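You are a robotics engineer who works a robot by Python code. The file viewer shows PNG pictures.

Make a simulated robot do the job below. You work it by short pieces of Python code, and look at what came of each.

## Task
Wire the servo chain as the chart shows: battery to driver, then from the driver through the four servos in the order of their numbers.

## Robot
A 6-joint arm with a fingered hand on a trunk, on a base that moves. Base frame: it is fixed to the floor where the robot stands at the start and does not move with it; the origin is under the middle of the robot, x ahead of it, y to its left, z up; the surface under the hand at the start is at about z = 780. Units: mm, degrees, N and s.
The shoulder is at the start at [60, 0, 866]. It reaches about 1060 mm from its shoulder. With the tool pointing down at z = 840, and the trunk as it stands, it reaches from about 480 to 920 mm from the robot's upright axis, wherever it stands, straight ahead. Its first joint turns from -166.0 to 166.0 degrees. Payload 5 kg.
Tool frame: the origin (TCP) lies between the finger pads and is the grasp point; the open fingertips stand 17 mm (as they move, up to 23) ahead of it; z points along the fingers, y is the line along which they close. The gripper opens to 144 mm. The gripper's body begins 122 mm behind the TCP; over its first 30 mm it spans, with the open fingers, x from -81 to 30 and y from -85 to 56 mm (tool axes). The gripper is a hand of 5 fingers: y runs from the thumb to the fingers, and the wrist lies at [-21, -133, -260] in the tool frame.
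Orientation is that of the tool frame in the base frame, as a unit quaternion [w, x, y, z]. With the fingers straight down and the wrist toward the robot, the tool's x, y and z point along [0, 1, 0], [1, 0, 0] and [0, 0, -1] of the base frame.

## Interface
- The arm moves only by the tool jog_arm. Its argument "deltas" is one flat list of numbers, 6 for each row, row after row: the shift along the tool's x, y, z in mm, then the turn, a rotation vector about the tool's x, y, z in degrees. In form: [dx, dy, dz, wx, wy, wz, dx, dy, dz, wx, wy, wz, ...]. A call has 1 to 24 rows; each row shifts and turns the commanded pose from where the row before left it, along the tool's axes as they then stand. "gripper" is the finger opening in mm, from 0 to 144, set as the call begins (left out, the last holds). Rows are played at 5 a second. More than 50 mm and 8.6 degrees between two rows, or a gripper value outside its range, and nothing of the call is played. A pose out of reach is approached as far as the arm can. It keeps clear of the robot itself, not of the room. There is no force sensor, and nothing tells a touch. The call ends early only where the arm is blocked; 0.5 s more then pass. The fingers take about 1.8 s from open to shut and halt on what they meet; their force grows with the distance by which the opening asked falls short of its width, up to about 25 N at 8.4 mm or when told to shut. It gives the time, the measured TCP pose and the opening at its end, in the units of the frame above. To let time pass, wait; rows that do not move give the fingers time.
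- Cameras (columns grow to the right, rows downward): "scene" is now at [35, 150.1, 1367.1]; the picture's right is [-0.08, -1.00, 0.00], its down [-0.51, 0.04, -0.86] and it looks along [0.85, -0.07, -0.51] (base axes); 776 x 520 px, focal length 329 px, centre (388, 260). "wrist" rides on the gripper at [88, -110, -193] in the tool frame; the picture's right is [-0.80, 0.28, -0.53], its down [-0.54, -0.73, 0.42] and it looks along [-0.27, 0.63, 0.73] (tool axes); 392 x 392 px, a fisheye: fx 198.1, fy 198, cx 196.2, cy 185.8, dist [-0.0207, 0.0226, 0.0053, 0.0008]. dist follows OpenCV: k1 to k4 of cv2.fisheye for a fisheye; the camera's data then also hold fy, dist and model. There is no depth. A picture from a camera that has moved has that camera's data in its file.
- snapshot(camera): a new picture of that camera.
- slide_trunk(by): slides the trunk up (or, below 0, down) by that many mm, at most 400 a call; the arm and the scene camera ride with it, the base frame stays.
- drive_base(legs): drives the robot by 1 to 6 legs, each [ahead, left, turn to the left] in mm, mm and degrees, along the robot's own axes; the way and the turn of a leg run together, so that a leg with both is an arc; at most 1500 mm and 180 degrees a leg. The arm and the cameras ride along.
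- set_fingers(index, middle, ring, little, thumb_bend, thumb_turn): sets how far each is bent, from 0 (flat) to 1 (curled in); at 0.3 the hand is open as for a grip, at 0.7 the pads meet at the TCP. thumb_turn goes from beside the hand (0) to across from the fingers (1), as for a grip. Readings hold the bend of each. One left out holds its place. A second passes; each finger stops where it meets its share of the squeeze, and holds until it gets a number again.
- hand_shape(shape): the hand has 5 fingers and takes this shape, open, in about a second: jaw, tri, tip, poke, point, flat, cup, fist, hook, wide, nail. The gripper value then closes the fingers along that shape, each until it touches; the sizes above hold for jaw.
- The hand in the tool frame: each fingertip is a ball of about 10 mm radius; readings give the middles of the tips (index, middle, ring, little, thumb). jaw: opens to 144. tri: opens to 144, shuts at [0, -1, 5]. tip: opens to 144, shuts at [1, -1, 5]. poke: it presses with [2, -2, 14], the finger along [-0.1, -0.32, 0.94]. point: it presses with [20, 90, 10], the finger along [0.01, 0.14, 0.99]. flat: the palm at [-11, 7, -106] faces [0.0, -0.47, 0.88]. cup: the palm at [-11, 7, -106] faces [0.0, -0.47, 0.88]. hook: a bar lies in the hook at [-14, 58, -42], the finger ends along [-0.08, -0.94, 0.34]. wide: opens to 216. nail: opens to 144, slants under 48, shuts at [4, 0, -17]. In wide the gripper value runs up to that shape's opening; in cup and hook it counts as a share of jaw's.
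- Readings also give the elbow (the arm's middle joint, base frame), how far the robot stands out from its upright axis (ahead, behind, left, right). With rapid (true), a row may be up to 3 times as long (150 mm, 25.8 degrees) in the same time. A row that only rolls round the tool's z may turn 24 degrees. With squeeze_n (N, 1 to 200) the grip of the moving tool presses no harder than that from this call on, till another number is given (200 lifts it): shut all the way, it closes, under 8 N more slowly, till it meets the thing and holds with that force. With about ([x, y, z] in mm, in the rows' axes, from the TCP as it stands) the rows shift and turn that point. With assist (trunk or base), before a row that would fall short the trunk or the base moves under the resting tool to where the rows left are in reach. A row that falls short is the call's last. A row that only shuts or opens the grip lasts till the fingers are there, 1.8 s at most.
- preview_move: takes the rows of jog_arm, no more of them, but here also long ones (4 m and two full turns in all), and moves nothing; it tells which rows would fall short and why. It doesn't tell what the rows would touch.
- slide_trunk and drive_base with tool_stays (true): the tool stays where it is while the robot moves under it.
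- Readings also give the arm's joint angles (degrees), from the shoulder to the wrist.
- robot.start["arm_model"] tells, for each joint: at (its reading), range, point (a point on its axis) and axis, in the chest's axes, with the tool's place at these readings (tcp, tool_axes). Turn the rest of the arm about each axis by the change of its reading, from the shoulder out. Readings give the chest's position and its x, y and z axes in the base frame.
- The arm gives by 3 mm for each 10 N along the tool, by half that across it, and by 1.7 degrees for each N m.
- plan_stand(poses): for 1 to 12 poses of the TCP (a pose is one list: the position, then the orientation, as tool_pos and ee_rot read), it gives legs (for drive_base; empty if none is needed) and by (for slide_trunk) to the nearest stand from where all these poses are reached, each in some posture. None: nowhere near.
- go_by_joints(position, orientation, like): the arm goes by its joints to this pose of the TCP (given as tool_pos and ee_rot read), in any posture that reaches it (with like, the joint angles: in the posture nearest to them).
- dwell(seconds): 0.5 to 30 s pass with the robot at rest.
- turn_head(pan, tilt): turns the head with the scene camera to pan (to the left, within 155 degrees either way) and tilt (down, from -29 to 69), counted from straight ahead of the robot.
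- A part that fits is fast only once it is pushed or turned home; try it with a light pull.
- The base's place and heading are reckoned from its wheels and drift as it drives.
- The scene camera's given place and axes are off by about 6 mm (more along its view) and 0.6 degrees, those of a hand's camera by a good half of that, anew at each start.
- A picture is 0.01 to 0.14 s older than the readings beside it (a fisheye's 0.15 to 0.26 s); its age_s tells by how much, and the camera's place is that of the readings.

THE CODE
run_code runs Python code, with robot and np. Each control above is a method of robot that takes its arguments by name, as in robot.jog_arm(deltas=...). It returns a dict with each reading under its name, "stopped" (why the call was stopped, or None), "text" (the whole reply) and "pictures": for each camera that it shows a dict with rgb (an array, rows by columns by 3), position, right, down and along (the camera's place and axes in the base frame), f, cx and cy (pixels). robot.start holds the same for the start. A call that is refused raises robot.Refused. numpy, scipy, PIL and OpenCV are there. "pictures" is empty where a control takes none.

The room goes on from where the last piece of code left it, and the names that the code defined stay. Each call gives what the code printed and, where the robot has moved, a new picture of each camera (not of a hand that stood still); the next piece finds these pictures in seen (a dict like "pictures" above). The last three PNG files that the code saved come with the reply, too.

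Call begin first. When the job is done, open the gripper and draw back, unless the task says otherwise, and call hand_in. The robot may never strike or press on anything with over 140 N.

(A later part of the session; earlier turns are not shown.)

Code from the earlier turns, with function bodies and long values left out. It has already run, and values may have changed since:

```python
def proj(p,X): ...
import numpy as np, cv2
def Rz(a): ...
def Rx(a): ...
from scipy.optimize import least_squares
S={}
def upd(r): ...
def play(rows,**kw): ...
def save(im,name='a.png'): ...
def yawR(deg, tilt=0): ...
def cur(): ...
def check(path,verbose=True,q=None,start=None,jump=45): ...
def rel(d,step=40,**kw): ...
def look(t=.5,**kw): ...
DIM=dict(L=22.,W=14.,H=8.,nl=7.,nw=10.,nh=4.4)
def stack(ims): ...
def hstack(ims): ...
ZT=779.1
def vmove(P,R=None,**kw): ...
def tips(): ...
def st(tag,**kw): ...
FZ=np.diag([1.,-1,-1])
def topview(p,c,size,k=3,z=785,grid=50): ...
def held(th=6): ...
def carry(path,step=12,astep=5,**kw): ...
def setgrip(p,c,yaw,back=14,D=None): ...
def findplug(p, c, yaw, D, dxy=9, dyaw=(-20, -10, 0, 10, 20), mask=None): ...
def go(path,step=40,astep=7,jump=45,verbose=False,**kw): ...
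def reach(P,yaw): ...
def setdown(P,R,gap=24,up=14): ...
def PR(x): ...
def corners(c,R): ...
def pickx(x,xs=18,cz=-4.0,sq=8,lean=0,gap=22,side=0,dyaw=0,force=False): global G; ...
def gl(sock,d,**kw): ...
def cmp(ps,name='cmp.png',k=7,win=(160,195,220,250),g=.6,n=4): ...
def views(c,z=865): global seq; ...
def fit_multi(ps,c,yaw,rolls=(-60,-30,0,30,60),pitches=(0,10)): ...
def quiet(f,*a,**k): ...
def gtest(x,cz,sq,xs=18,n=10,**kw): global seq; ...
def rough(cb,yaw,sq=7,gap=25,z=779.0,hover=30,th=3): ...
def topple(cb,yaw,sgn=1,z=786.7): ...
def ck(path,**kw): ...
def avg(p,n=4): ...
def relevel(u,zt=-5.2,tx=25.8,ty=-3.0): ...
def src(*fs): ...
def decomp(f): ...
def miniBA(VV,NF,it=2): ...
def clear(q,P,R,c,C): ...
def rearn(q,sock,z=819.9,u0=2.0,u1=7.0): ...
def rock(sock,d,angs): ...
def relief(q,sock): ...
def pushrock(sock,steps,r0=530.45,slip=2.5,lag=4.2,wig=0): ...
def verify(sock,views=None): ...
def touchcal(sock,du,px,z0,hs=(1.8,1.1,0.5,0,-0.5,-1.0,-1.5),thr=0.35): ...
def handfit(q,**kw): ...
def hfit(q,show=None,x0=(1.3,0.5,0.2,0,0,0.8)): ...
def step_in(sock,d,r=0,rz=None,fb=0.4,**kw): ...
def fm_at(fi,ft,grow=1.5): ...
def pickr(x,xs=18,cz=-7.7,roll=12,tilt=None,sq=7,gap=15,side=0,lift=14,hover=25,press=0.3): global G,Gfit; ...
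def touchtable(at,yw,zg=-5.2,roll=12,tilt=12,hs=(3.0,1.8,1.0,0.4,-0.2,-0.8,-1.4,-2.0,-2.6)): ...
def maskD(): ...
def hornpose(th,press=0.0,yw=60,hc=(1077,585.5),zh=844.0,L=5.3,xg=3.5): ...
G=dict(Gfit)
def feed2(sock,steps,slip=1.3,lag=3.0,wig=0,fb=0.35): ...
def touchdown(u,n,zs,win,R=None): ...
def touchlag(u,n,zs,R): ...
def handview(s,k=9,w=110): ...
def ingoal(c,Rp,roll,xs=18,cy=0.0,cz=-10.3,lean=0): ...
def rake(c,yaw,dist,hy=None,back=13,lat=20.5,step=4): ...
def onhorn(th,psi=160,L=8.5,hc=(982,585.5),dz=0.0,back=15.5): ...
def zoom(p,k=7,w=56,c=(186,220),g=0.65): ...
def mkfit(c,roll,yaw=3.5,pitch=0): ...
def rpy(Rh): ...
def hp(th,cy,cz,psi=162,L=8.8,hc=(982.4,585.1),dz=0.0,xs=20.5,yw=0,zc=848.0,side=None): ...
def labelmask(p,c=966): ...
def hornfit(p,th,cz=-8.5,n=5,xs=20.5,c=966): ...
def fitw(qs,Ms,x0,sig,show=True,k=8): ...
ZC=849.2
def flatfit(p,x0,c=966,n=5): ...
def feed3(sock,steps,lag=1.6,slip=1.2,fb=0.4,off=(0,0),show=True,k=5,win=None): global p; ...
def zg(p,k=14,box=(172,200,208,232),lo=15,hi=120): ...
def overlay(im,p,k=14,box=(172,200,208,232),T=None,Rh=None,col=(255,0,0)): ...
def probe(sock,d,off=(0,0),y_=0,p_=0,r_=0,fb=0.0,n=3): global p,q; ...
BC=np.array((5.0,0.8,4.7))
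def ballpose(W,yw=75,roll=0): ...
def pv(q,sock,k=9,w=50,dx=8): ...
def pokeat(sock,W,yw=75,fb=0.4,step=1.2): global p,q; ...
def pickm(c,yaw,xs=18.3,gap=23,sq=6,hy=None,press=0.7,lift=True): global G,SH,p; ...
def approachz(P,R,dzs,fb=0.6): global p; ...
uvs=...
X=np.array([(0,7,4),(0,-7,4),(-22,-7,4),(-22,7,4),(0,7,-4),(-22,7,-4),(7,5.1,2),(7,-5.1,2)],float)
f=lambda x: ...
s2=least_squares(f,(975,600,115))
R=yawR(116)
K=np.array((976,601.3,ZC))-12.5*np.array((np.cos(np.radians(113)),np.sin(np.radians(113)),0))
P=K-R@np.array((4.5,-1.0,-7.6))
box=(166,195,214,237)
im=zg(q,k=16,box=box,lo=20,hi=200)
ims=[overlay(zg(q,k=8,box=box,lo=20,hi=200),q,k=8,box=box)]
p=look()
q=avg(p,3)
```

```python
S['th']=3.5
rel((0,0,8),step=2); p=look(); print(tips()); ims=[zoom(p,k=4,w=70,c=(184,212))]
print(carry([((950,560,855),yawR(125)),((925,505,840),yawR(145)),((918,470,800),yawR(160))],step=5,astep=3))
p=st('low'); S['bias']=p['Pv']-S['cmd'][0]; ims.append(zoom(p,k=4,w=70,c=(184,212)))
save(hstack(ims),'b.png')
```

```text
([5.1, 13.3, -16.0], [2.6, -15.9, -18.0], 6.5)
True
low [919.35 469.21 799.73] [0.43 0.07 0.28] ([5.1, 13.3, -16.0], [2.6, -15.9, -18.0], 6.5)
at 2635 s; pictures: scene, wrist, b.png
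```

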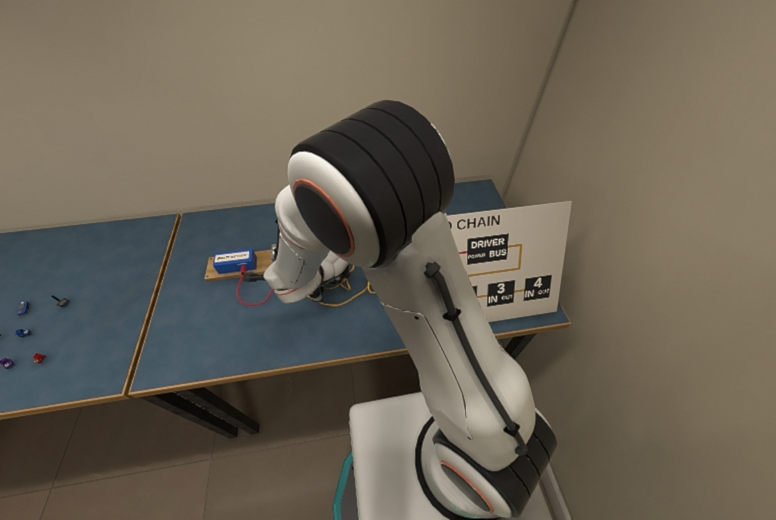

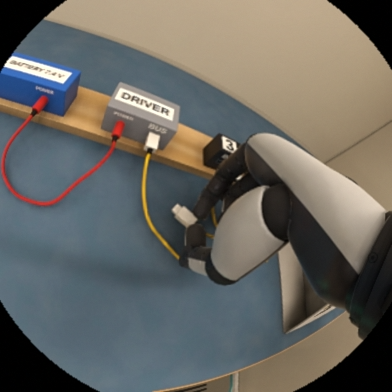

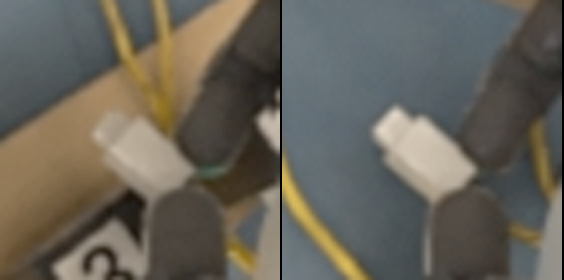

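```python
p=setdown((928,468,776.3),yawR(160),gap=24,up=16)
rel((0,0,40),step=10)
print(go([(np.array((1010,520,930))-S['bias'],yawR(130))],step=25))
p=st('v'); S['bias']=p['Pv']-S['cmd'][0]; pa=avg(p,3)
print(go([(np.array((1170,720,890))-S['bias'],yawR(150))],step=30))
p=st('v'); S['bias']=p['Pv']-S['cmd'][0]; pb=avg(p,3)
save(stack([topview(pb,(1100,720),(330,200),k=3,z=783),topview(pa,(980,490),(330,220),k=3,z=783)]),'a.png')
```

```text
pre [927.89 468.17 784.5 ] [0.47 0.09 0.35] ([5.1, 13.3, -16.0], [2.6, -15.9, -18.0], 6.5)
!! off [-2.6  1.4  5.7] None
!! off [-2.7  1.1  5.9] None
open [926.94 468.61 792.85] [0.42 0.06 0.24] ([4.4, 23.0, -15.6], [3.1, -23.4, -17.7], 25.2)
!! off [-2.   0.5  6.1] None
!! off [-1.6  3.6  5.9] None
True
v [1009.81  521.28  929.97] [0.07 0.11 0.47] ([4.4, 23.0, -15.6], [3.1, -23.4, -17.7], 25.2)
!! off [-3.3  2.7  5.5] None
True
v [1169.33  721.55  889.6 ] [0.11 0.21 0.38] ([4.4, 23.0, -15.6], [3.1, -23.4, -17.7], 25.2)
at 2647 s; pictures: scene, wrist, a.png
```

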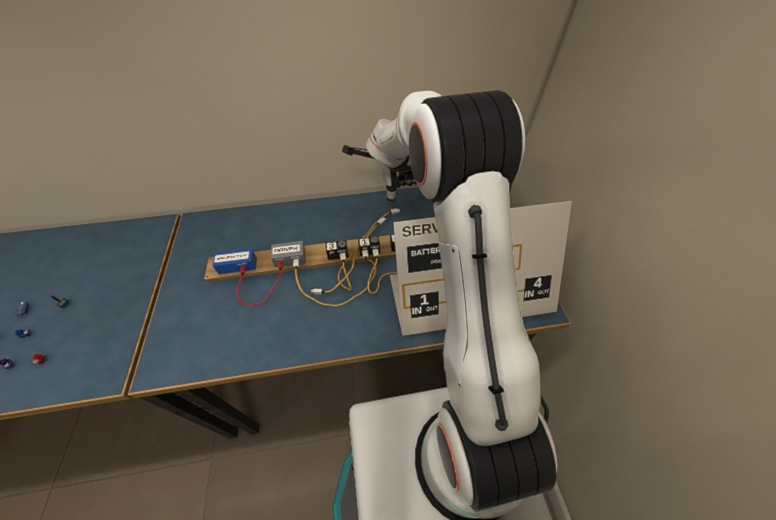

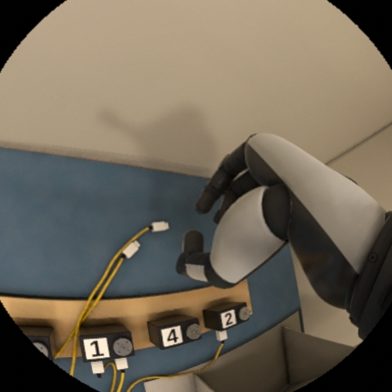

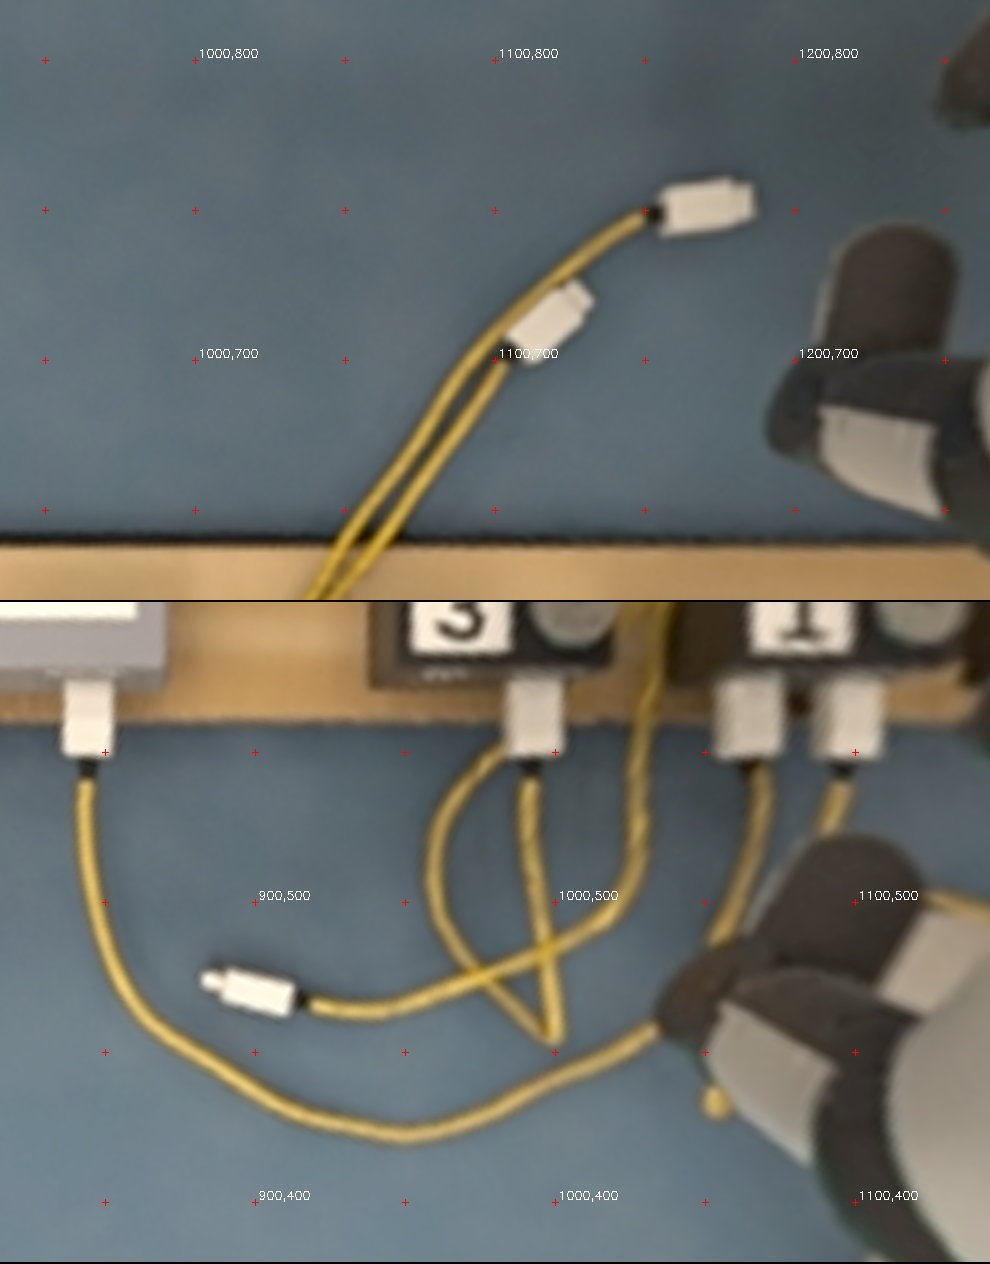

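```python
r=robot.hand_shape(shape='poke'); upd(r)
p=st('v'); S['bias']=p['Pv']-S['cmd'][0]
cD1,yD1=findplug(avg(p,3),(1179,752,783.1),6,DIM,dxy=8)
def swing(c,yaw,ang,hy=172,roll=-15,back=19,cor=4,lat=19.5,n=6,z=13.5):
    global p
    a=np.radians(yaw); ax=np.array((np.cos(a),np.sin(a),0)); lf=np.array((-np.sin(a),np.cos(a),0))*np.sign(ang)
    C=np.array((c[0],c[1],ZT+z))-cor*ax; R=yawR(hy)@Rx(roll)
    v0=-(back-cor)*ax+(lat+1.5)*lf; v=-(back-cor)*ax+(lat-1.5)*lf
    P=C+v0-R@BC; Pe=C+Rz(ang)@v-R@BC
    if not check([(P+(0,0,30)-S['bias'],R),(P-S['bias'],R),(Pe-S['bias'],R)],False): return
    vmove(P+(0,0,25),R,step=15,astep=5); p=st('hov'); print(p['nf'])
    if p['nf']>0: S['bias']=p['Pv']-S['cmd'][0]
    vmove(P,R,step=3); p=st('down'); print('err',(p['Pv']-P).round(1),p['nf'])
    if p['Pv'][2]-P[2]>3: rel((0,0,12)); print('blocked'); return
    ims=[]
    for k in range(n+1):
        vmove(C+Rz(ang*k/n)@v-R@BC,R,step=3)
        if k%2==0 and k: p=look(); ims.append(topview(p,C[:2],(90,90),k=3.5,z=785))
    rel(4*Rz(ang)@lf,step=2); rel((0,0,25),step=6); save(hstack(ims),'b.png')
swing(cD1,yD1,112)
print(go([(np.array((1200,720,870))-S['bias'],yawR(150))],step=25))
p=st('v'); S['bias']=p['Pv']-S['cmd'][0]; pb=avg(p,3); save(topview(pb,(1140,720),(200,160),k=4,z=783),'a.png')
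```

```text
v [1169.35  721.68  889.59] [0.14 0.2  0.37] ([3.0, 0.1, 3.6], [9.1, -3.5, -57.6], 0.1)
coarse [   0.97 1178.    751.5     6.  ]
fit [1177.71  751.61  783.1     6.82] rms 7.9
  {'table': (42, 'knuckles'), 'board': (24, 'palm'), 'wall': (43, 'knuckles'), 'rwall': (301, 'knuckles'), 'chart': (-8, 'fore')} False
!! off [-3.   3.1  4.6] None
True
v [1200.79  719.96  869.86] [0.17 0.17 0.38] ([4.4, -1.8, 4.3], [8.5, -4.8, -58.4], 0.1)
at 2651 s; pictures: scene, wrist, a.png
```

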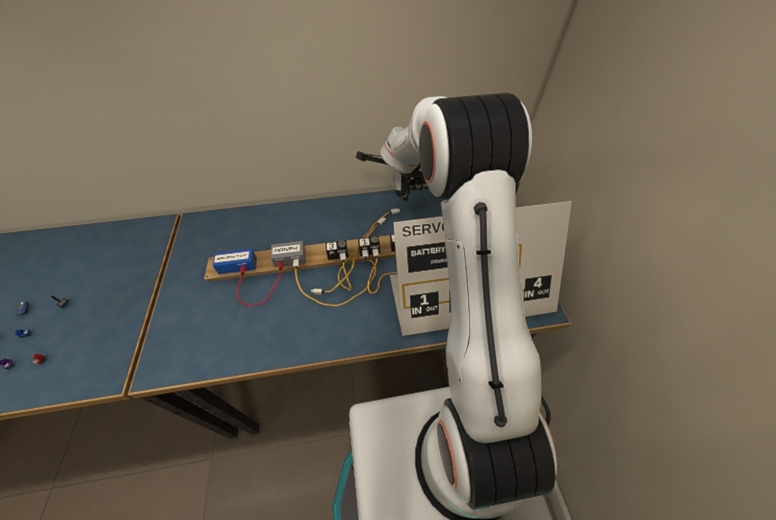

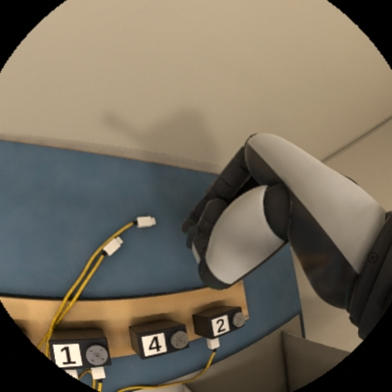

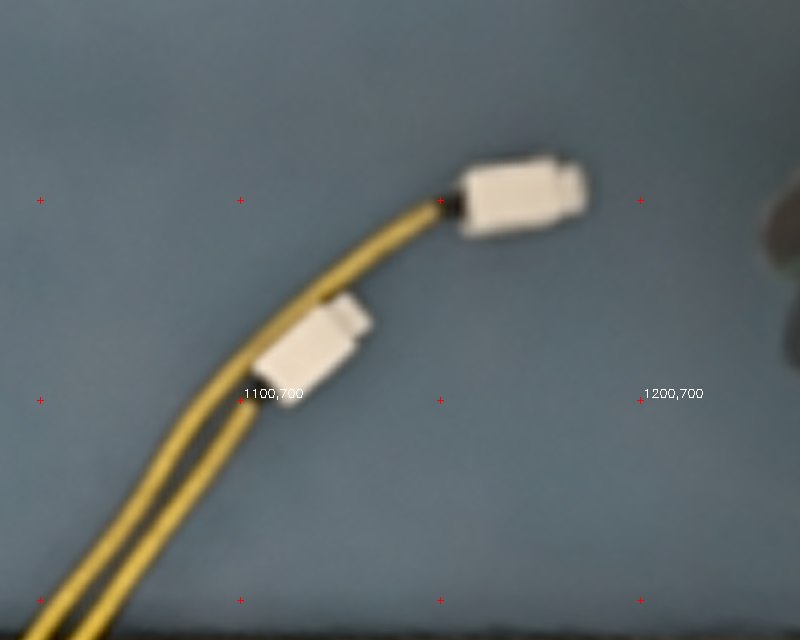

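```python
swing(cD1,yD1,112,hy=165,roll=-5,z=16.5)
print(go([(np.array((1200,720,870))-S['bias'],yawR(150))],step=25))
p=st('v'); S['bias']=p['Pv']-S['cmd'][0]; pb=avg(p,3); save(topview(pb,(1140,720),(200,160),k=4,z=783),'a.png')
```

```text
!! off [-4.2  3.1  4.8] None
hov [1159.79  767.68  826.39] [0.18 0.05 0.42] ([4.4, -1.8, 4.3], [8.5, -4.8, -58.4], 0.1)
1
!! off [-4.2  2.9  6.7] None
down [1161.18  768.58  800.56] [0.13 0.04 0.37] ([4.4, -1.8, 4.3], [8.5, -4.8, -58.4], 0.1)
err [0.3 0.8 0.4] 1
!! off [-4.5  3.5  5.8] None
!! off [-4.5  2.4  5.7] None
!! off [-2.   1.6  6.1] None
!! off [-3.2  3.4  6.8] None
!! off [-4.2  1.6  6.9] None
!! off [-3.2  2.7  6. ] None
!! off [-3.7  1.7  4.9] None
!! off [-2.8  3.7  4.5] None
!! off [-3.9  2.1  6. ] None
!! off [-3.9  2.8  5.9] None
True
v [1199.52  720.63  870.08] [0.17 0.39 0.37] ([3.3, 0.4, 4.8], [9.0, -4.1, -58.1], 0.1)
at 2668 s; pictures: scene, wrist, b.png, a.png
```

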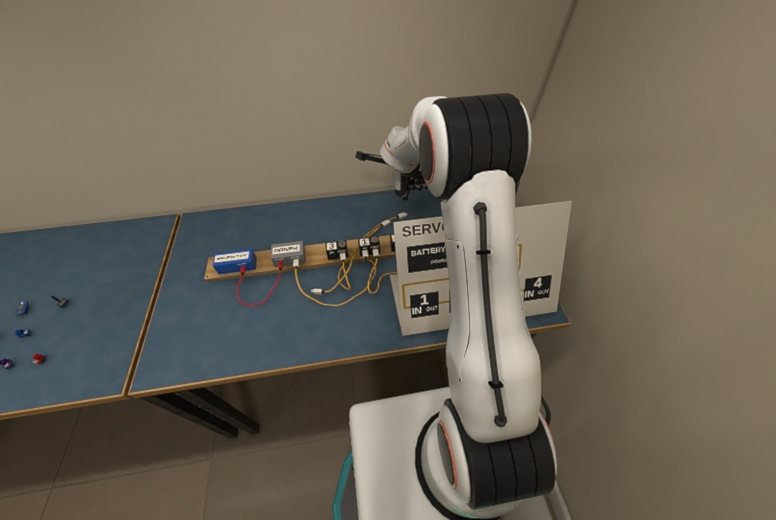

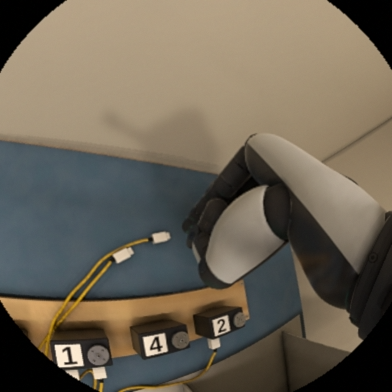

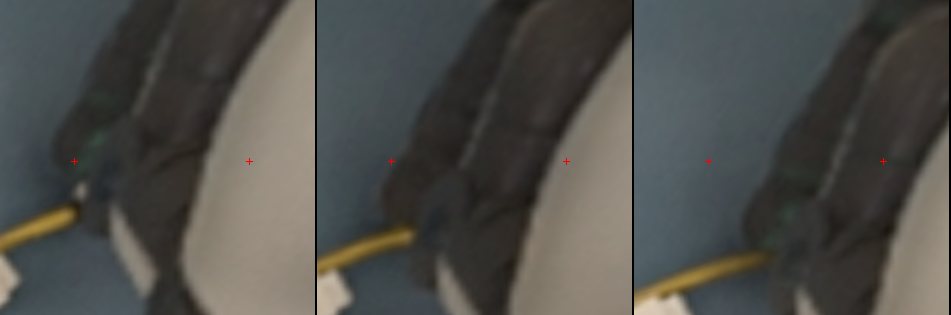

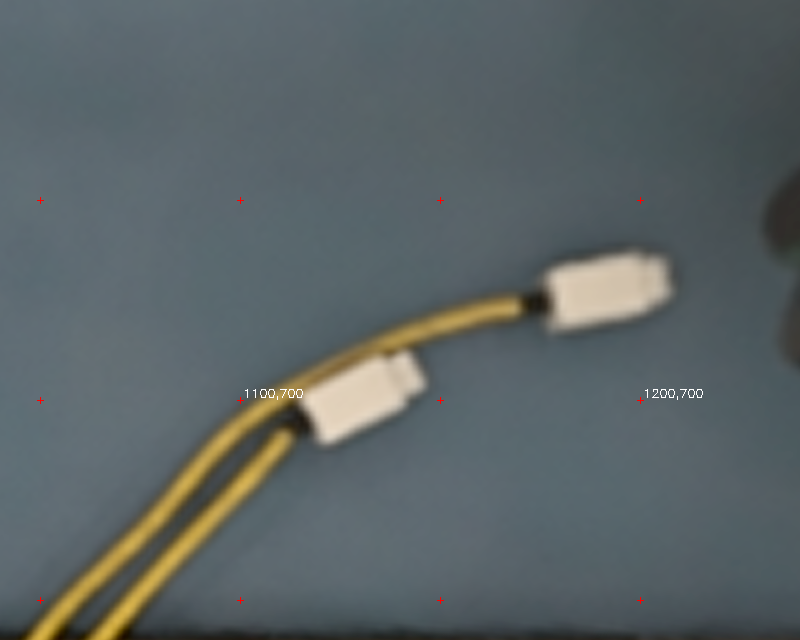

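```python
cD1,yD1=findplug(pb,(1199,730,783.1),11,DIM,dxy=8)
def swing2(c,yaw,ang,hy=135,roll=-10,at=3,cor=22,lat=20.5,n=7,z=15.5):
    global p
    a=np.radians(yaw); ax=np.array((np.cos(a),np.sin(a),0)); rt=np.array((np.sin(a),-np.cos(a),0))
    C=np.array((c[0],c[1],ZT+z))-cor*ax; R=yawR(hy)@Rx(roll)
    v0=(cor-at)*ax+(lat+3)*rt; v=(cor-at)*ax+(lat-1.5)*rt
    P=C+v0-R@BC; Pe=C+Rz(ang)@v-R@BC
    if not check([(P+(0,0,30)-S['bias'],R),(P-S['bias'],R),(Pe-S['bias'],R)],False): return
    with quiet():
        vmove(P+(0,0,25),R,step=15,astep=5); p=look()
        if p['nf']>0: S['bias']=p['Pv']-S['cmd'][0]
        vmove(P,R,step=3); p=look()
    print('err',(p['Pv']-P).round(1),p['nf'])
    if p['Pv'][2]-P[2]>3: rel((0,0,12)); print('blocked'); return
    with quiet():
        for k in range(n+1): vmove(C+Rz(ang*k/n)@v-R@BC,R,step=3)
        rel(4*Rz(ang)@rt,step=2); rel((0,0,25),step=6)
src(quiet)
```

```text
coarse [   0.98 1199.    729.     11.  ]
fit [1198.69  728.75  783.1    10.66] rms 7.9
def quiet (f, *a, **k) :
    BEFORE_WITH; contextlib.redirect_stdout(io.StringIO()); SWAP; None(None,None); return f(*a,**k); PUSH_EXC_INFO; WITH_EXCEPT_START; if_true ? ->L134; RERAISE; L134:; POP_EXCEPT; return None; POP_EXCEPT; RERAISE
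at 2668 s; pictures: none, as the robot has not moved
```

```python
import inspect, io, contextlib
for f in ['swing2','swing','rake','quiet','look','topview','findplug','fit_table','pick','pickm']:
    try:
        print('-----',f); src(globals()[f])
    except Exception as e: print('ERR',f,e)
```

```text
el((0, 0, 12)); print('blocked'); return None; L1134:; ims=[]; L1166:<range((n+1))>; k=next(range((n+1))) else L1390; vmove(((C+(Rz(((ang*k)/n))@v))-(R@BC)),R,step=3); if_true ((k%2)==0) ->L1278; goto L1166; L1278:; if_true k ->L1296; goto L1166; L1296:; p=look(); ims.append(topview(p,C[None:2],(90, 90),k=3.5,z=785)); goto L1166; L1390:; rel(((4*Rz(ang))@lf),step=2); rel((0, 0, 25),step=6); save(hstack(ims),'b.png'); return None
----- rake
def rake (c, yaw, dist, hy=None, back=13, lat=20.5, step=4) :
    a=np.radians(yaw); ax=np.array((np.cos(a),np.sin(a),0)); rt=np.array((np.sin(a),-np.cos(a),0)); if_true hy ->L330; hy; L330:<(yaw-10)>; R=(yawR((yaw-10))@Rx(-15)); Bc=np.array((4.6, 0.4, 4.2)); W=(((np.array((c[0],c[1],0))-(back*ax))+(lat*rt))+(0,0,(ZT+13.0))); P=(W-(R@Bc)); if_true go([(((P+(0, 0, 20))-S['bias']),R)],step=15) ->L588; return None; L588:; p=st('hov'); S['bias']=(p['Pv']-S['cmd'][0]); vmove(P,R,step=3); p=st('down'); print('err',(p['Pv']-P).round(1)); if_false ((p['Pv'][2]-P[2])>2.5) ->L848; print('blocked'); rel((0, 0, 10)); return None; L848:; ims=[]; L898:<range(int((dist/15)))>; k=next(range(int((dist/15)))) else L1038; rel((-15*rt),step=step); p=st('rake'); ims.append(topview(p,(W-(rt*((15*k)+30)))[None:2],(90, 90),k=3.5,z=785)); goto L898; L1038:; save(hstack(ims),'a.png'); return p
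----- quiet
def quiet (f, *a, **k) :
    BEFORE_WITH; contextlib.redirect_stdout(io.StringIO()); SWAP; None(None,None); return f(*a,**k); PUSH_EXC_INFO; WITH_EXCEPT_START; if_true ? ->L134; RERAISE; L134:; POP_EXCEPT; return None; POP_EXCEPT; RERAISE
----- look
def look (t=0.5, **kw) :
    return locate(*(rest('wrist',t)),**kw)
----- topview
def topview (p, c, size, k=3, z=785, grid=50) :
    im=rect(p,(c[0],c[1],z),size,k,ay=(0, -1, 0),gamma=0.8); L204:; u=next(range((int(np.ceil(((c[0]-(size[0]/2))/grid)))*grid),int((c[0]+(size[0]/2))),grid)) else L718; L370:; n=next(range((int(np.ceil(((c[1]-(size[1]/2))/grid)))*grid),int((c[1]+(size[1]/2))),grid)) else L708; y=int((((c[1]+(size[1]/2))-n)*k)); x=int((((u-c[0])+(size[0]/2))*k)); cv2.drawMarker(im,(x,y),(255, 0, 0),cv2.MARKER_CROSS,6,1); if_true ((u%(2*grid))==0) ->L598; goto L370; L598:; if_true ((n%(2*grid))==0) ->L626; goto L370; L626:; cv2.putText(im,('%d,%d'%(u,n)),((x+3),(y-3)),0,0.4,(255, 255, 255),1); goto L370; L708:; goto L204; L718:; return im
----- findplug
def findplug (p, c, yaw, D, dxy=9, dyaw=(-20, -10, 0, 10, 20), mask=None) :
    k=2; n=int((70*k)); if_false ('red' not in D) ->L56; goto L58; L56:<2>; L58:<0>; z=(2+0); q=dict(p); q['rgb']=chanW(p).astype(np.float32); im=rect(q,(c[0],c[1],z),((70+(2*dxy)),(70+(2*dxy))),k,ay=(0, -1, 0)); best=(-2,); _=np.meshgrid((((np.arange(n)+0.5)/k)-35),(35-((np.arange(n)+0.5)/k))); X=_0; Y=_1; L410:<dyaw>; dy=next(dyaw) else L1282; a=np.radians((yaw+dy)); x=((X*np.cos(a))+(Y*np.sin(a))); y=((-X*np.sin(a))+(Y*np.cos(a))); if_false ('red' in D) ->L814; goto L816; L814:<0.4>; L816:<1>; T=((((x>=0)&(x<D['nl']))&(abs(y)<(D['nw']/2)))+(0.4*1)); m=(((x>-25)&(x<15))&(abs(y)<13)).astype(np.float32); cc=np.nan_to_num(cv2.matchTemplate(im,gaussian_filter(T,1.5).astype(np.float32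),cv2.TM_CCOEFF_NORMED,mask=m)); _=cv2.minMaxLoc(cc); _=_0; mx=_1; _=_2; loc=_3; if_true (mx>best[0]) ->L1200; goto L410; L1200:; best=(mx,((c[0]+(loc[0]/k))-dxy),((c[1]-(loc[1]/k))+dxy),(yaw+dy)); goto L410; L1282:; ((((x>-22)&(x<0))&(abs(y)<(D['W']/2)))*1.0); print('coarse',np.round(best,2)); return fit_table([p],(best[1],best[2],c[2]),best[3],[mask],D=D,show=SH)
----- fit_table
def fit_table (ps, c, yaw, masks=None, freez=False, show=True, D=None) :
    c=np.array(c,float); if_true masks ->L104; masks; L104:<([None]*len(ps))>; masks=([None]*len(ps)); L140:<zip(ps,masks)>; _=next(zip(ps,masks)) else L198; p=_0; m=_1; goto L140; L198:<Obs(p,c,Rz(yaw),m,D)>; Obs(p,c,Rz(yaw),m,D); SWAP; m=p; p=m; O=?; x=np.r_[(c,yaw)]; z0=c[2]; L280:<range(3)>; it=next(range(3)) else L466; _=lsq(<L78:<O>; o=next(O) else L152; goto L78; L152:<o.res(x[None:3],Rz(x[3]))>; o.res(x[None:3],Rz(x[3])); o=np.concatenate; if_false freez ->L216; return ?[((np.r_(o)/10),((x[2]-z0)/3))]; L216:; return ?[(?,(?/0.01))]; SWAP; SWAP; o=?; RERAISE>,x,(([0.15]*3)+[0.7])); x=_0; r_=_1; cov=_2; L380:<zip(ps,masks)>; _=next(zip(ps,masks)) else L450; p=_0; m=_1; goto L380; L450:<Obs(p,x[None:3],Rz(x[3]),m,D)>; Obs(p,x[None:3],Rz(x[3]),m,D); SWAP; m=p; p=m; O=?; goto L280; L466:; if_false (show is True) ->L620; L514:<O>; o=next(O) else L590; goto L514; L590:<o.show(x[None:3],Rz(x[3]),10)>; o.show(x[None:3],Rz(x[3]),10); o=stack; ?(save(o),'f.png'); goto L760; L620:; if_false (show not is False) ->L760; L666:<O>; o=next(O) else L742; goto L666; L742:<o.show(x[None:3],Rz(x[3]),10)>; o.show(x[None:3],Rz(x[3]),10); o=show.extend; ?(o); L760:; print('fit',x.round(2),'rms',(r_.std()*10).round(1)); return (x[None:3],x[3]); SWAP; SWAP; m=?; p=?; RERAISE; SWAP; SWAP; m=?; p=?; RERAISE; SWAP; SWAP; o=?; RERAISE; SWAP; SWAP;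 o=?; RERAISE
----- pick
def pick (c, yaw, D, back=14, press=1.0, sq=5, roll=0, tilt=0, gap=None, lift=True, side=0, hover=25) :
    if_true gap ->L44; gap; L44:<(D['W']+11)>; gap=(D['W']+11); app=<_=approach(c,yaw,D,back,roll=roll,tilt=tilt); tg=_0; R=_1; return ((tg+(R[(None:None,1)]*side)),R)>; _=app(c,yaw); tg=_0; R=_1; if_true check([((tg+[0,0,hover]),R),(tg,R)],False) ->L144; return None; L144:; vmove((tg+[0,0,hover]),R,step=15,gripper=gap,squeeze_n=200); p=look(); S['bias']=(p['Pv']-S['cmd'][0]); vmove((tg+(0, 0, 11)),R,step=6); p=st('pre'); S['bias']=(p['Pv']-S['cmd'][0]); _=fit_table([p],c,yaw,[fmask(2)],D=D,show=SH); c=_0; yaw=_1; _=app(c,yaw); tg=_0; R=_1; vmove((tg+(0, 0, 3)),R,step=4); vmove((tg-[0,0,press]),R,step=2); p=st('down'); _=fit_table([p],c,yaw,[fmask(2)],D=D,show=False); c=_0; yaw=_1; play([([0]*6)],gripper=0,squeeze_n=sq); p=st('shut'); _=fit_table([p],c,yaw,[fmask(1.5)],D=D,show=SH); c=_0; yaw=_1; G=setgrip(p,c,yaw,back,D); G['p0']=p; G['M']=fmask(1.8); print('grip',G['c'].round(2),'yaw in hand',round(np.degrees(np.arctan2(G['R'][(1, 0)],G['R'][(0, 0)])),1)); fit_hand(p,G,G['M']); G['px0']=G['px'].copy(); if_false lift ->L1308; L1104:<(4, 14)>; dz=next((4, 14)) else L1304; rel((0,0,dz),step=6); p=st('up'); if_true held(S['th']) ->L1230; print('LOST'); return False; L1230:; if_false (dz==14) ->L1292; goto L1294; L1292:<SH>; L1294:<None>; p(G,G['M'],SH,show=None); goto L1104; L1304:<fit_hand>; fit_hand; L1308:; return True
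----- pickm
def pickm (c, yaw, xs=18.3, gap=23, sq=6, hy=None, press=0.7, lift=True) :
    SH=[]; pose_=<if_none hy ->L24; goto L32; L24:<hy>; L32:<(yaw-1.5)>; R=hy((yaw-1.5)); a=np.radians(yaw); K=(np.array((c[0],c[1],783.1))-((xs-4.5)*np.array((np.cos(a),np.sin(a),0)))); return ((K-(R@np.array((4.5, -1.0, -7.8)))),R)>; _=pose_(c,yaw); P=_0; R=_1; vmove((P+(0, 0, 25)),R,step=10,astep=4,gripper=gap,squeeze_n=200); p=look(); S['bias']=(p['Pv']-S['cmd'][0]); vmove((P+(0, 0, 10)),R,step=5); p=st('pre'); S['bias']=(p['Pv']-S['cmd'][0]); print('nf',p['nf']); _=fit_table([p],c,yaw,[fmask(2)],D=DIM,show=SH); c=_0; yaw=_1; _=pose_(c,yaw); P=_0; R=_1; vmove((P+(0, 0, 3)),R,step=3); z0=(cur()[0][2]-S['cmd'][0][2]); L494:<(1.5, 0.3, -0.7, -1.7, -2.7)>; dz=next((1.5, 0.3, -0.7, -1.7, -2.7)) else L764; vmove((P+(0,0,dz)),R,step=1.5); p=look(); lag=((cur()[0][2]-S['cmd'][0][2])-z0); print(dz,(p['Pv']-P).round(2),('lag %.2f'%lag),p['nf']); if_true (dz<=(-press+0.01)) ->L744; goto L494; L744:; if_true (lag>0.9) ->L760; goto L494; L760:; goto L768; L764:; L768:; _=fit_table([p],c,yaw,[fmask(2)],D=DIM,show=False); c=_0; yaw=_1; print('before shut',(p['Rv'].T@(c-p['Pv'])).round(2)); play([([0]*6)],gripper=0,squeeze_n=sq); p=st('shut'); _=fit_table([p],c,yaw,[fmask(1.5)],D=DIM,show=SH); c=_0; yaw=_1; G=setgrip(p,c,yaw,13,DIM); G['M']=fmask(1.8); print('grip',G['c'].round(2),rpy(G['R']).round(1)); fit_hand(p,G,G['M']); if_false lift ->L1506; rel((0, 0, 4),step=2); rel((0, 0, 12),step=4); p=st('up'); fit_hand(avg(p,3),G,G['M'],show=SH); L1506:; save(stack(SH[-2:None]),'f.png'); return held(5)
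at 2668 s; pictures: none, as the robot has not moved
```

```python
src(swing2)
p=look()
print(p['Pv'].round(1), cD1,yD1)
save(topview(p,(1170,720),(200,150),k=4,z=785),'a.png')
save(p['rgb'],'b.png')
```

```text
def swing2 (c, yaw, ang, hy=135, roll=-10, at=3, cor=22, lat=20.5, n=7, z=15.5) :
    a=np.radians(yaw); ax=np.array((np.cos(a),np.sin(a),0)); rt=np.array((np.sin(a),-np.cos(a),0)); C=(np.array((c[0],c[1],(ZT+z)))-(cor*ax)); R=(yawR(hy)@Rx(roll)); v0=(((cor-at)*ax)+((lat+3)*rt)); v=(((cor-at)*ax)+((lat-1.5)*rt)); P=((C+v0)-(R@BC)); Pe=((C+(Rz(ang)@v))-(R@BC)); if_true check([(((P+(0, 0, 30))-S['bias']),R),((P-S['bias']),R),((Pe-S['bias']),R)],False) ->L690; return None; L690:; BEFORE_WITH; quiet(); vmove((P+(0, 0, 25)),R,step=15,astep=5); p=look(); if_false (p['nf']>0) ->L846; S['bias']=(p['Pv']-S['cmd'][0]); L846:; vmove(P,R,step=3); p=look(); None(None,None); L904:; print('err',(p['Pv']-P).round(1),p['nf']); if_false ((p['Pv'][2]-P[2])>3) ->L1084; rel((0, 0, 12)); print('blocked'); return None; L1084:; BEFORE_WITH; quiet(); L1134:<range((n+1))>; k=next(range((n+1))) else L1228; vmove(((C+(Rz(((ang*k)/n))@v))-(R@BC)),R,step=3); goto L1134; L1228:; rel(((4*Rz(ang))@rt),step=2); rel((0, 0, 25),step=6); None(None,None); return None; PUSH_EXC_INFO; WITH_EXCEPT_START; if_true ? ->L1338; RERAISE; L1338:; POP_EXCEPT; goto L904; POP_EXCEPT; RERAISE; PUSH_EXC_INFO; WITH_EXCEPT_START; if_true ? ->L1372; RERAISE; L1372:; POP_EXCEPT; return None; POP_EXCEPT; RERAISE
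[1199.5  720.7  870.1] [1198.68897509  728.75411812  783.10008014] 10.663918435676008
at 2669 s; pictures: scene, wrist, a.png, b.png
```

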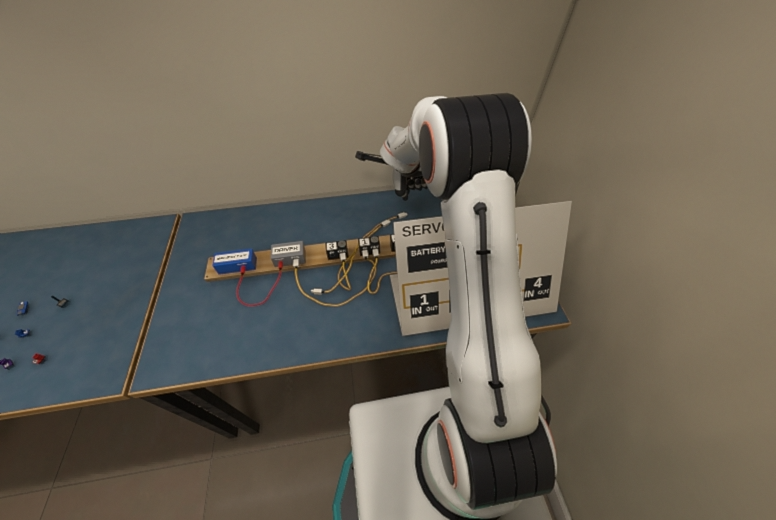

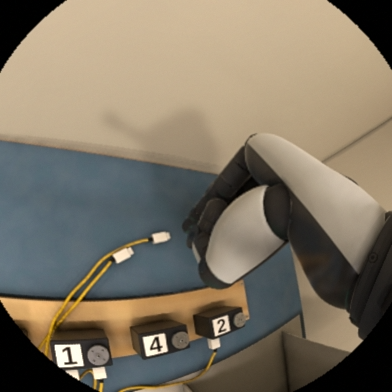

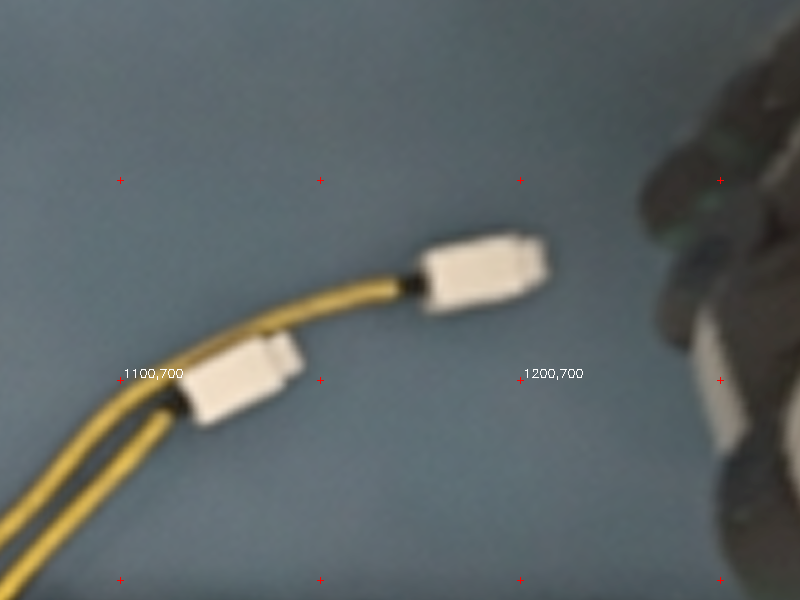

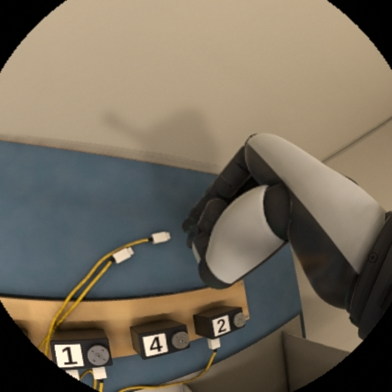

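```python
def quiet(f=None,*a,**k):
    if f is None: return contextlib.redirect_stdout(io.StringIO())
    with contextlib.redirect_stdout(io.StringIO()):
        return f(*a,**k)
swing2(cD1,yD1,105)
p=look()
print(p['Pv'].round(1))
save(topview(p,(1170,735),(200,150),k=4,z=785),'a.png')
```

```text
err [-1.   1.2  1.9] 2
[1190.6  747.9  825. ]
at 2683 s; pictures: scene, wrist, a.png
```

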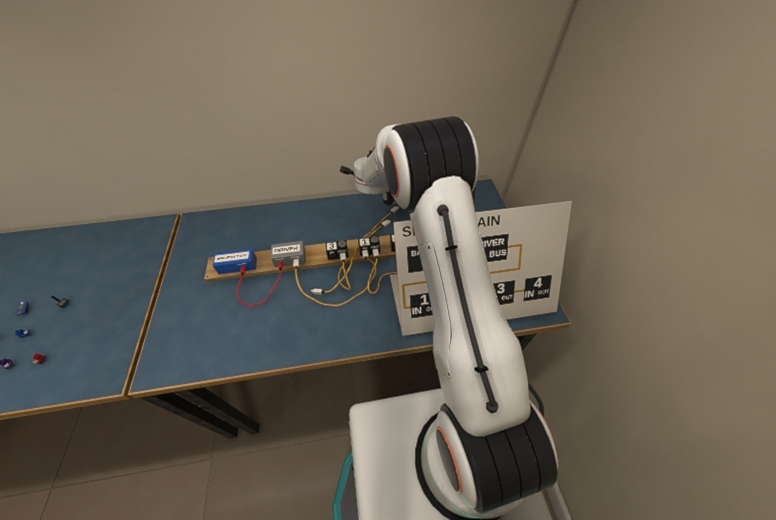

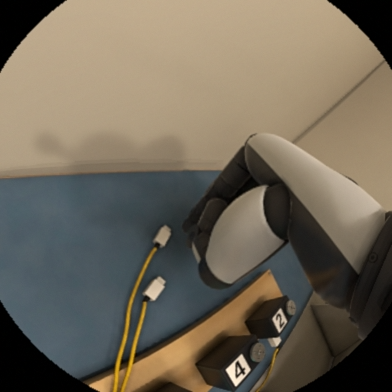

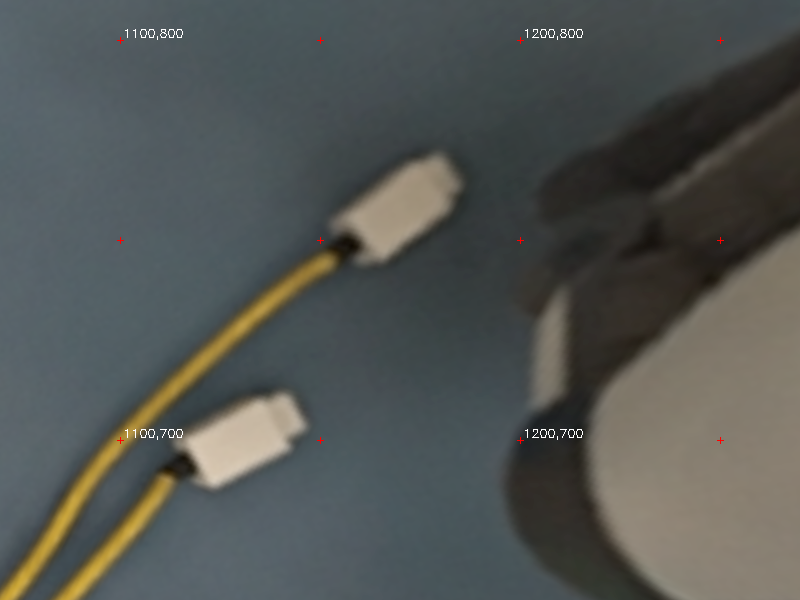

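```python
src(check); src(ck); src(vmove); src(go); src(carry); src(setdown); src(held); src(setgrip)
SH=[]
cD1,yD1=findplug(p,np.array([1178,764,783.1]),36,DIM)
print(cur()[0].round(1))
```

```text
def check (path, verbose=True, q=None, start=None, jump=45) :
    _=chestb(); c=_0; C=_1; if_not_none q ->L94; goto L96; L94:; L96:<q>; q=q; if_true start ->L132; start; L132:<cur()>; _=cur(); P0=_0; R0=_1; worst={}; ok=True; L150:<path>; _=next(path) else L1174; P1=_0; R1=_1; P1=np.array(P1,float); rv=Rot.from_matrix((R0.T@R1)).as_rotvec(); n=int(max(1,(np.linalg.norm((P1-P0))/40),(np.degrees(np.linalg.norm(rv))/8))); mj=0; me=0; L562:<range(1,(n+1))>; k=next(range(1,(n+1))) else L976; P=(P0+(((P1-P0)*k)/n)); R=(R0@Rot.from_rotvec(((rv*k)/n)).as_matrix()); _=ik(P,R,q,c,C); q2=_0; e=_1; mj=max(mj,np.abs((q2-q)).max()); me=max(me,e); q=q2; L896:<clear(q,P,R,c,C).items()>; _=next(clear(q,P,R,c,C).items()) else L968; kk=_0; v=_1; if_true (kk not in worst) ->L954; if_true (v[0]<worst[kk][0]) ->L954; goto L896; L954:; worst[kk]=v; goto L896; L968:; np.array(S['r']['joint angles']); goto L562; L976:; if_false verbose ->L1138; print(' ',P1.round(),'q',q[JI].round(),'err',round(me,1),'jump',round(mj)); L1138:; if_true (me>1) ->L1160; if_false (mj>jump) ->L1164; L1160:; ok=False; L1164:; R0=R1; P0=P1; goto L150; L1174:; if_false ok ->L1264; ok; L1264:; ok=(<RETURN_GENERATOR; L10:<.0>; v=next(.0) else L32; YIELD_VALUE; v[0]; goto L10; L32:; return None; RERAISE>(worst.values()())>5); if_true verbose ->L1294; if_true ok ->L1318; L1294:<min>; print(' ',worst,ok); L1318:<min>; return ok
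def ck (path, **kw) :
    f_=io.StringIO(); BEFORE_WITH; contextlib.redirect_stdout(f_); ok=check(*(path,True),**kw); None(None,None); L128:; L=f_.getvalue().strip().split('\n'); return (ok,L); PUSH_EXC_INFO; WITH_EXCEPT_START; if_true ? ->L244; RERAISE; L244:; POP_EXCEPT; goto L128; POP_EXCEPT; RERAISE
def vmove (P, R=None, **kw) :
    return move(*((np.array(P,float)-S['bias']),R),**kw)
def go (path, step=40, astep=7, jump=45, verbose=False, **kw) :
    if_true check(path,verbose,jump=jump) ->L78; print('REFUSED'); check(path,True,jump=jump); return False; L78:; L82:<path>; _=next(path) else L124; P=_0; R=_1; move(*(P,R),**{('step', 'astep'):step,astep}+*kw); goto L82; L124:; return True
def carry (path, step=12, astep=5, **kw) :
    L28:<path>; _=next(path) else L118; P=_0; R=_1; goto L28; L118:; ((np.array(P,float)-S['bias']),R); R=check; P=R; if_true ?(P,False) ->L174; print('refused'); return False; L174:; L178:<path>; _=next(path) else L340; P=_0; R=_1; vmove(*(P,R),**{('step', 'astep'):step,astep}+*kw); if_false held(S.get('th',6)) ->L292; goto L178; L292:; print('LOST',S['r']['finger_gap']); return False; L340:; return True; SWAP; SWAP; R=?; P=?; RERAISE
def setdown (P, R, gap=24, up=14) :
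    P=np.array(P,float); vmove((P+(0, 0, 8)),R,step=6); p=st('pre'); S['bias']=(p['Pv']-S['cmd'][0]); vmove(P,R,step=2); play([([0]*6)],gripper=gap); rel([0,0,up],step=4); p=st('open'); S['bias']=(p['Pv']-S['cmd'][0]); return p
def held (th=6) :
    return (S['r']['finger_gap']>th)
def setgrip (p, c, yaw, back=14, D=None) :
    if_true D ->L136; D; L136:<DIM>; G=dict(c=(p['Rv'].T@(c-p['Pv'])),R=(p['Rv'].T@Rz(yaw)),D=DIM); if_false ('red' not in G['D']) ->L216; goto L218; L216:<4>; L218:<2>; G['K']=(G['R']+(np.array@-back([0,4,2]))); G['x']=np.zeros(6); return G
coarse [   0.96 1177.5   763.     36.  ]
fit [1176.93  763.13  783.1    38.1 ] rms 9.0
[1191.1  747.1  825.3]
at 2683 s; pictures: none, as the robot has not moved
```

```python
P=np.array([1167,755,870.])
ok,L=ck([(P,yawR(135)),(P,yawR(175)),(P,yawR(218)),(P-[0,0,90],yawR(218)),(P-[0,0,80],yawR(250)),(P-[0,0,80],yawR(280)),(P-[0,0,80],yawR(300))])
print('\n'.join(L))
print([ (j['range']) for j in robot.start['arm_model']['joints']] if 'joints' in robot.start['arm_model'] else robot.start['arm_model'])
src(clear)
```

```text
[1167.  755.  870.] q [ -5.  46.  77. -58.  48.  70.] err 0.0 jump 30
  [1167.  755.  870.] q [  3.  42.  85. -11.  19.   3.] err 0.0 jump 25
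  [1167.  755.  870.] q [ 10.  50.  70.  30.  48. -88.] err 0.0 jump 29
  [1167.  755.  780.] q [ 10.  58.  70.  38.  42. -95.] err 0.0 jump 4
  [1167.  755.  790.] q [  12.   72.   41.   18.   79. -120.] err 0.0 jump 10
  [1167.  755.  790.] q [  11.   87.   12.    0.  108. -147.] err 24.0 jump 22
  [1167.  755.  790.] q [   9.   87.   12.   -9.  115. -167.] err 45.3 jump 10
  {'table': (28, 'knuckles'), 'board': (95, 'palm'), 'wall': (-5, 'palm'), 'rwall': (201, 'fore'), 'chart': (-17, 'fore')} False
{'at': [-63.48, -6.5, 0.0, 110.03, -57.85, 74.67, 55.77], 'range': [[-164.0, 164.0], [-84.0, 118.0], [0.0, 0.0], [2.0, 147.0], [-164.0, 164.0], [-164.0, 164.0], [-172.0, 172.0]], 'point': [[59.9, -0.9, -171.4], [59.9, -1.1, 0.3], [54.5, -12.0, 105.7], [59.3, -2.6, 356.1], [120.4, 119.8, 363.6], [241.5, 362.6, 298.7], [283.6, 362.7, 242.8]], 'axis': [[0.0002, 0.0012, -1.0], [-0.8947, 0.4466, 0.0004], [0.0, 0.0, 0.0], [-0.8947, 0.4466, 0.0004], [0.4342, 0.8702, -0.2328], [-0.2716, 0.4885, -0.8293], [0.6012, 0.0016, -0.7991]], 'slides': [False, False, False, False, False, False, False], 'tcp': [374.6, 384.4, 38.4], 'tool_axes': [[-0.0003, 1.0, 0.0017], [1.0, 0.0003, -0.0008], [-0.0008, 0.0017, -1.0]]}
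def clear (q, P, R, c, C) :
    sp=body(q,P,R,c,C); L72:<sp>; s_=next(sp) else L90; goto L72; L90:<s_[0]>; s_[0]; s_=np.array; X=?(s_); L152:<sp>; s_=next(sp) else L170; goto L152; L170:<s_[1]>; s_[1]; s_=np.array; rr=?(s_); L294:<BOX>; b=next(BOX) else L328; goto L294; L328:<boxd(*[X]+*b,**)>; boxd(*[X]+*b,**); b=np.minimum.reduce; D=?(table=dict,board=boxd(X,(-900, 260, 740),(1570, 890, 780))(b),wall=(858-X[(None:None,1)]),rwall=(1555-X[(None:None,0)]),chart=chartd(X)); L458:<D.items()>; _=next(D.items()) else L594; k=_0; v=_1; MAP_ADD; goto L458; L594:; (int((v-rr).min()),sp[int((v-rr).argmin())][2]); v=k; k={}; return k; SWAP; v; SWAP; s_=?; RERAISE; SWAP; SWAP; s_=?; RERAISE; SWAP; SWAP; b=?; RERAISE; SWAP; SWAP; v=?; k=?; RERAISE
at 2683 s; pictures: none, as the robot has not moved
```

```python
P=np.array([1167,755,870.])
def T_(path):
    ok,L=ck(path); print('\n'.join(L[-3:])); 
base=[(P,yawR(135)),(P,yawR(175)),(P,yawR(218)),(P-[0,0,95],yawR(218))]
T_(base)
T_(base+[(P,yawR(218)),((1020,720,870),yawR(250)),((980,700,870),yawR(290)),((980,700,775),yawR(290))])
T_(base+[(P+[0,0,60],yawR(218)),((1020,620,950),yawR(218)),((900,420,900),yawR(218)),((900,400,775),yawR(218))])
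```

```text
[1167.  755.  870.] q [ 10.  50.  70.  30.  48. -88.] err 0.0 jump 29
  [1167.  755.  775.] q [ 10.  58.  69.  39.  42. -95.] err 0.0 jump 5
  {'table': (23, 'knuckles'), 'board': (92, 'palm'), 'wall': (14, 'knuckles'), 'rwall': (237, 'fore'), 'chart': (72, 'fore')} True
  [980. 700. 870.] q [  -4.   76.   22.   -2.  113. -145.] err 0.0 jump 14
  [980. 700. 775.] q [  -4.   87.   15.    0.  109. -145.] err 0.0 jump 7
  {'table': (23, 'knuckles'), 'board': (50, 'knuckles'), 'wall': (14, 'knuckles'), 'rwall': (237, 'fore'), 'chart': (-20, 'fore')} False
  [900. 420. 900.] q [-25.   5. 136.  67.   9. -82.] err 0.0 jump 10
  [900. 400. 775.] q [ -26.   24.  138.  150.   22. -172.] err 2.9 jump 51
  {'table': (23, 'knuckles'), 'board': (82, 'knuckles'), 'wall': (14, 'knuckles'), 'rwall': (237, 'fore'), 'chart': (44, 'palm')} False
at 2683 s; pictures: none, as the robot has not moved
```

```python
import re
def W_(path):
    ok,L=ck(path); d=eval(L[-1].strip().rsplit(' ',1)[0]); e=max(float(re.search(r'err ([\d.]+)',l).group(1)) for l in L[:-1])
    return ok,e,{k:v for k,v in d.items() if v[0]<25 and k!='table'}
for (u,n) in [(1040,700),(1040,715),(980,700),(980,715),(930,705)]:
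  for y in (60,75,90,105):
    a=W_(base[:3]+[((u,n,870),yawR(y+180)),((u,n,775),yawR(y+180))])
    b=W_([((u,n,870),yawR(135)),((u,n,870),yawR(y)),((u,n,775),yawR(y))])
    print(u,n,y,a,'|',b)
```

```text
1040 700 60 (True, 0.0, {'wall': (14, 'knuckles')}) | (False, 10.0, {'board': (7, 'knuckles'), 'wall': (0, 'cam')})
1040 700 75 (True, 0.0, {'wall': (14, 'knuckles')}) | (True, 0.0, {'board': (11, 'knuckles'), 'wall': (18, 'cam')})
1040 700 90 (True, 0.0, {'wall': (14, 'knuckles')}) | (True, 0.0, {'board': (16, 'knuckles')})
1040 700 105 (True, 0.0, {'wall': (14, 'knuckles'), 'chart': (24, 'fore')}) | (True, 0.0, {'board': (20, 'palm')})
1040 715 60 (True, 0.0, {'wall': (14, 'knuckles')}) | (False, 18.1, {'board': (22, 'knuckles'), 'wall': (-14, 'cam')})
1040 715 75 (True, 0.0, {'wall': (14, 'knuckles')}) | (False, 1.0, {'wall': (3, 'cam')})
1040 715 90 (True, 0.0, {'wall': (14, 'knuckles')}) | (True, 0.0, {})
1040 715 105 (False, 1.3, {'wall': (14, 'knuckles'), 'chart': (-28, 'fore')}) | (True, 0.0, {})
980 700 60 (True, 0.0, {'wall': (14, 'knuckles')}) | (False, 21.6, {'board': (7, 'knuckles'), 'wall': (0, 'cam')})
980 700 75 (True, 0.0, {'wall': (14, 'knuckles')}) | (False, 5.3, {'board': (11, 'knuckles'), 'wall': (18, 'cam')})
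980 700 90 (True, 0.0, {'wall': (14, 'knuckles')}) | (True, 0.0, {'board': (17, 'knuckles')})
980 700 105 (True, 0.0, {'wall': (14, 'knuckles'), 'chart': (21, 'fore')}) | (True, 0.0, {'board': (20, 'palm')})
980 715 60 (True, 0.0, {'wall': (14, 'knuckles')}) | (False, 29.4, {'board': (22, 'knuckles'), 'wall': (-14, 'cam')})
980 715 75 (True, 0.0, {'wall': (14, 'knuckles')}) | (False, 13.1, {'wall': (3, 'cam')})
980 715 90 (True, 0.0, {'wall': (14, 'knuckles')}) | (True, 0.0, {})
980 715 105 (False, 2.1, {'wall': (14, 'knuckles'), 'chart': (-28, 'fore')}) | (True, 0.0, {})
930 705 60 (True, 0.0, {'wall': (14, 'knuckles')}) | (False, 35.5, {'board': (12, 'knuckles'), 'wall': (-4, 'cam')})
930 705 75 (True, 0.0, {'wall': (14, 'knuckles')}) | (False, 19.8, {'board': (16, 'knuckles'), 'wall': (13, 'cam')})
930 705 90 (True, 0.0, {'wall': (14, 'knuckles')}) | (False, 1.8, {'board': (21, 'knuckles')})
930 705 105 (False, 0.0, {'wall': (14, 'knuckles'), 'chart': (-11, 'fore')}) | (True, 0.0, {})
at 2683 s; pictures: none, as the robot has not moved
```

```python
go([(np.array([1170,735,890.])-S['bias'],yawR(135))],step=15)
r=robot.hand_shape(shape='nail'); upd(r)
play([[0]*6],gripper=23,squeeze_n=200)
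go([(np.array([1167,750,870.])-S['bias'],yawR(175)),(np.array([1167,755,850.])-S['bias'],yawR(216.5))],step=15,astep=5)
p=look(); print(p['Pv'].round(1),p['nf'],(p['Pv']-S['cmd'][0]).round(1))
SH=[]
cD1,yD1=findplug(p,cD1,yD1,DIM)
save(topview(p,(1150,730),(200,150),k=4,z=785),'a.png')
```

```text
!! off [-5.1  1.9  5.9] None
!! off [-4.4  3.   5.8] None
!! off [-4.1  3.   6.1] None
[1166.4  757.1  852. ] 7 [-3.7  5.8  6.9]
coarse [   0.96 1175.43  763.63   38.1 ]
fit [1175.91  763.52  783.1    37.85] rms 8.9
at 2693 s; pictures: scene, wrist, a.png
```

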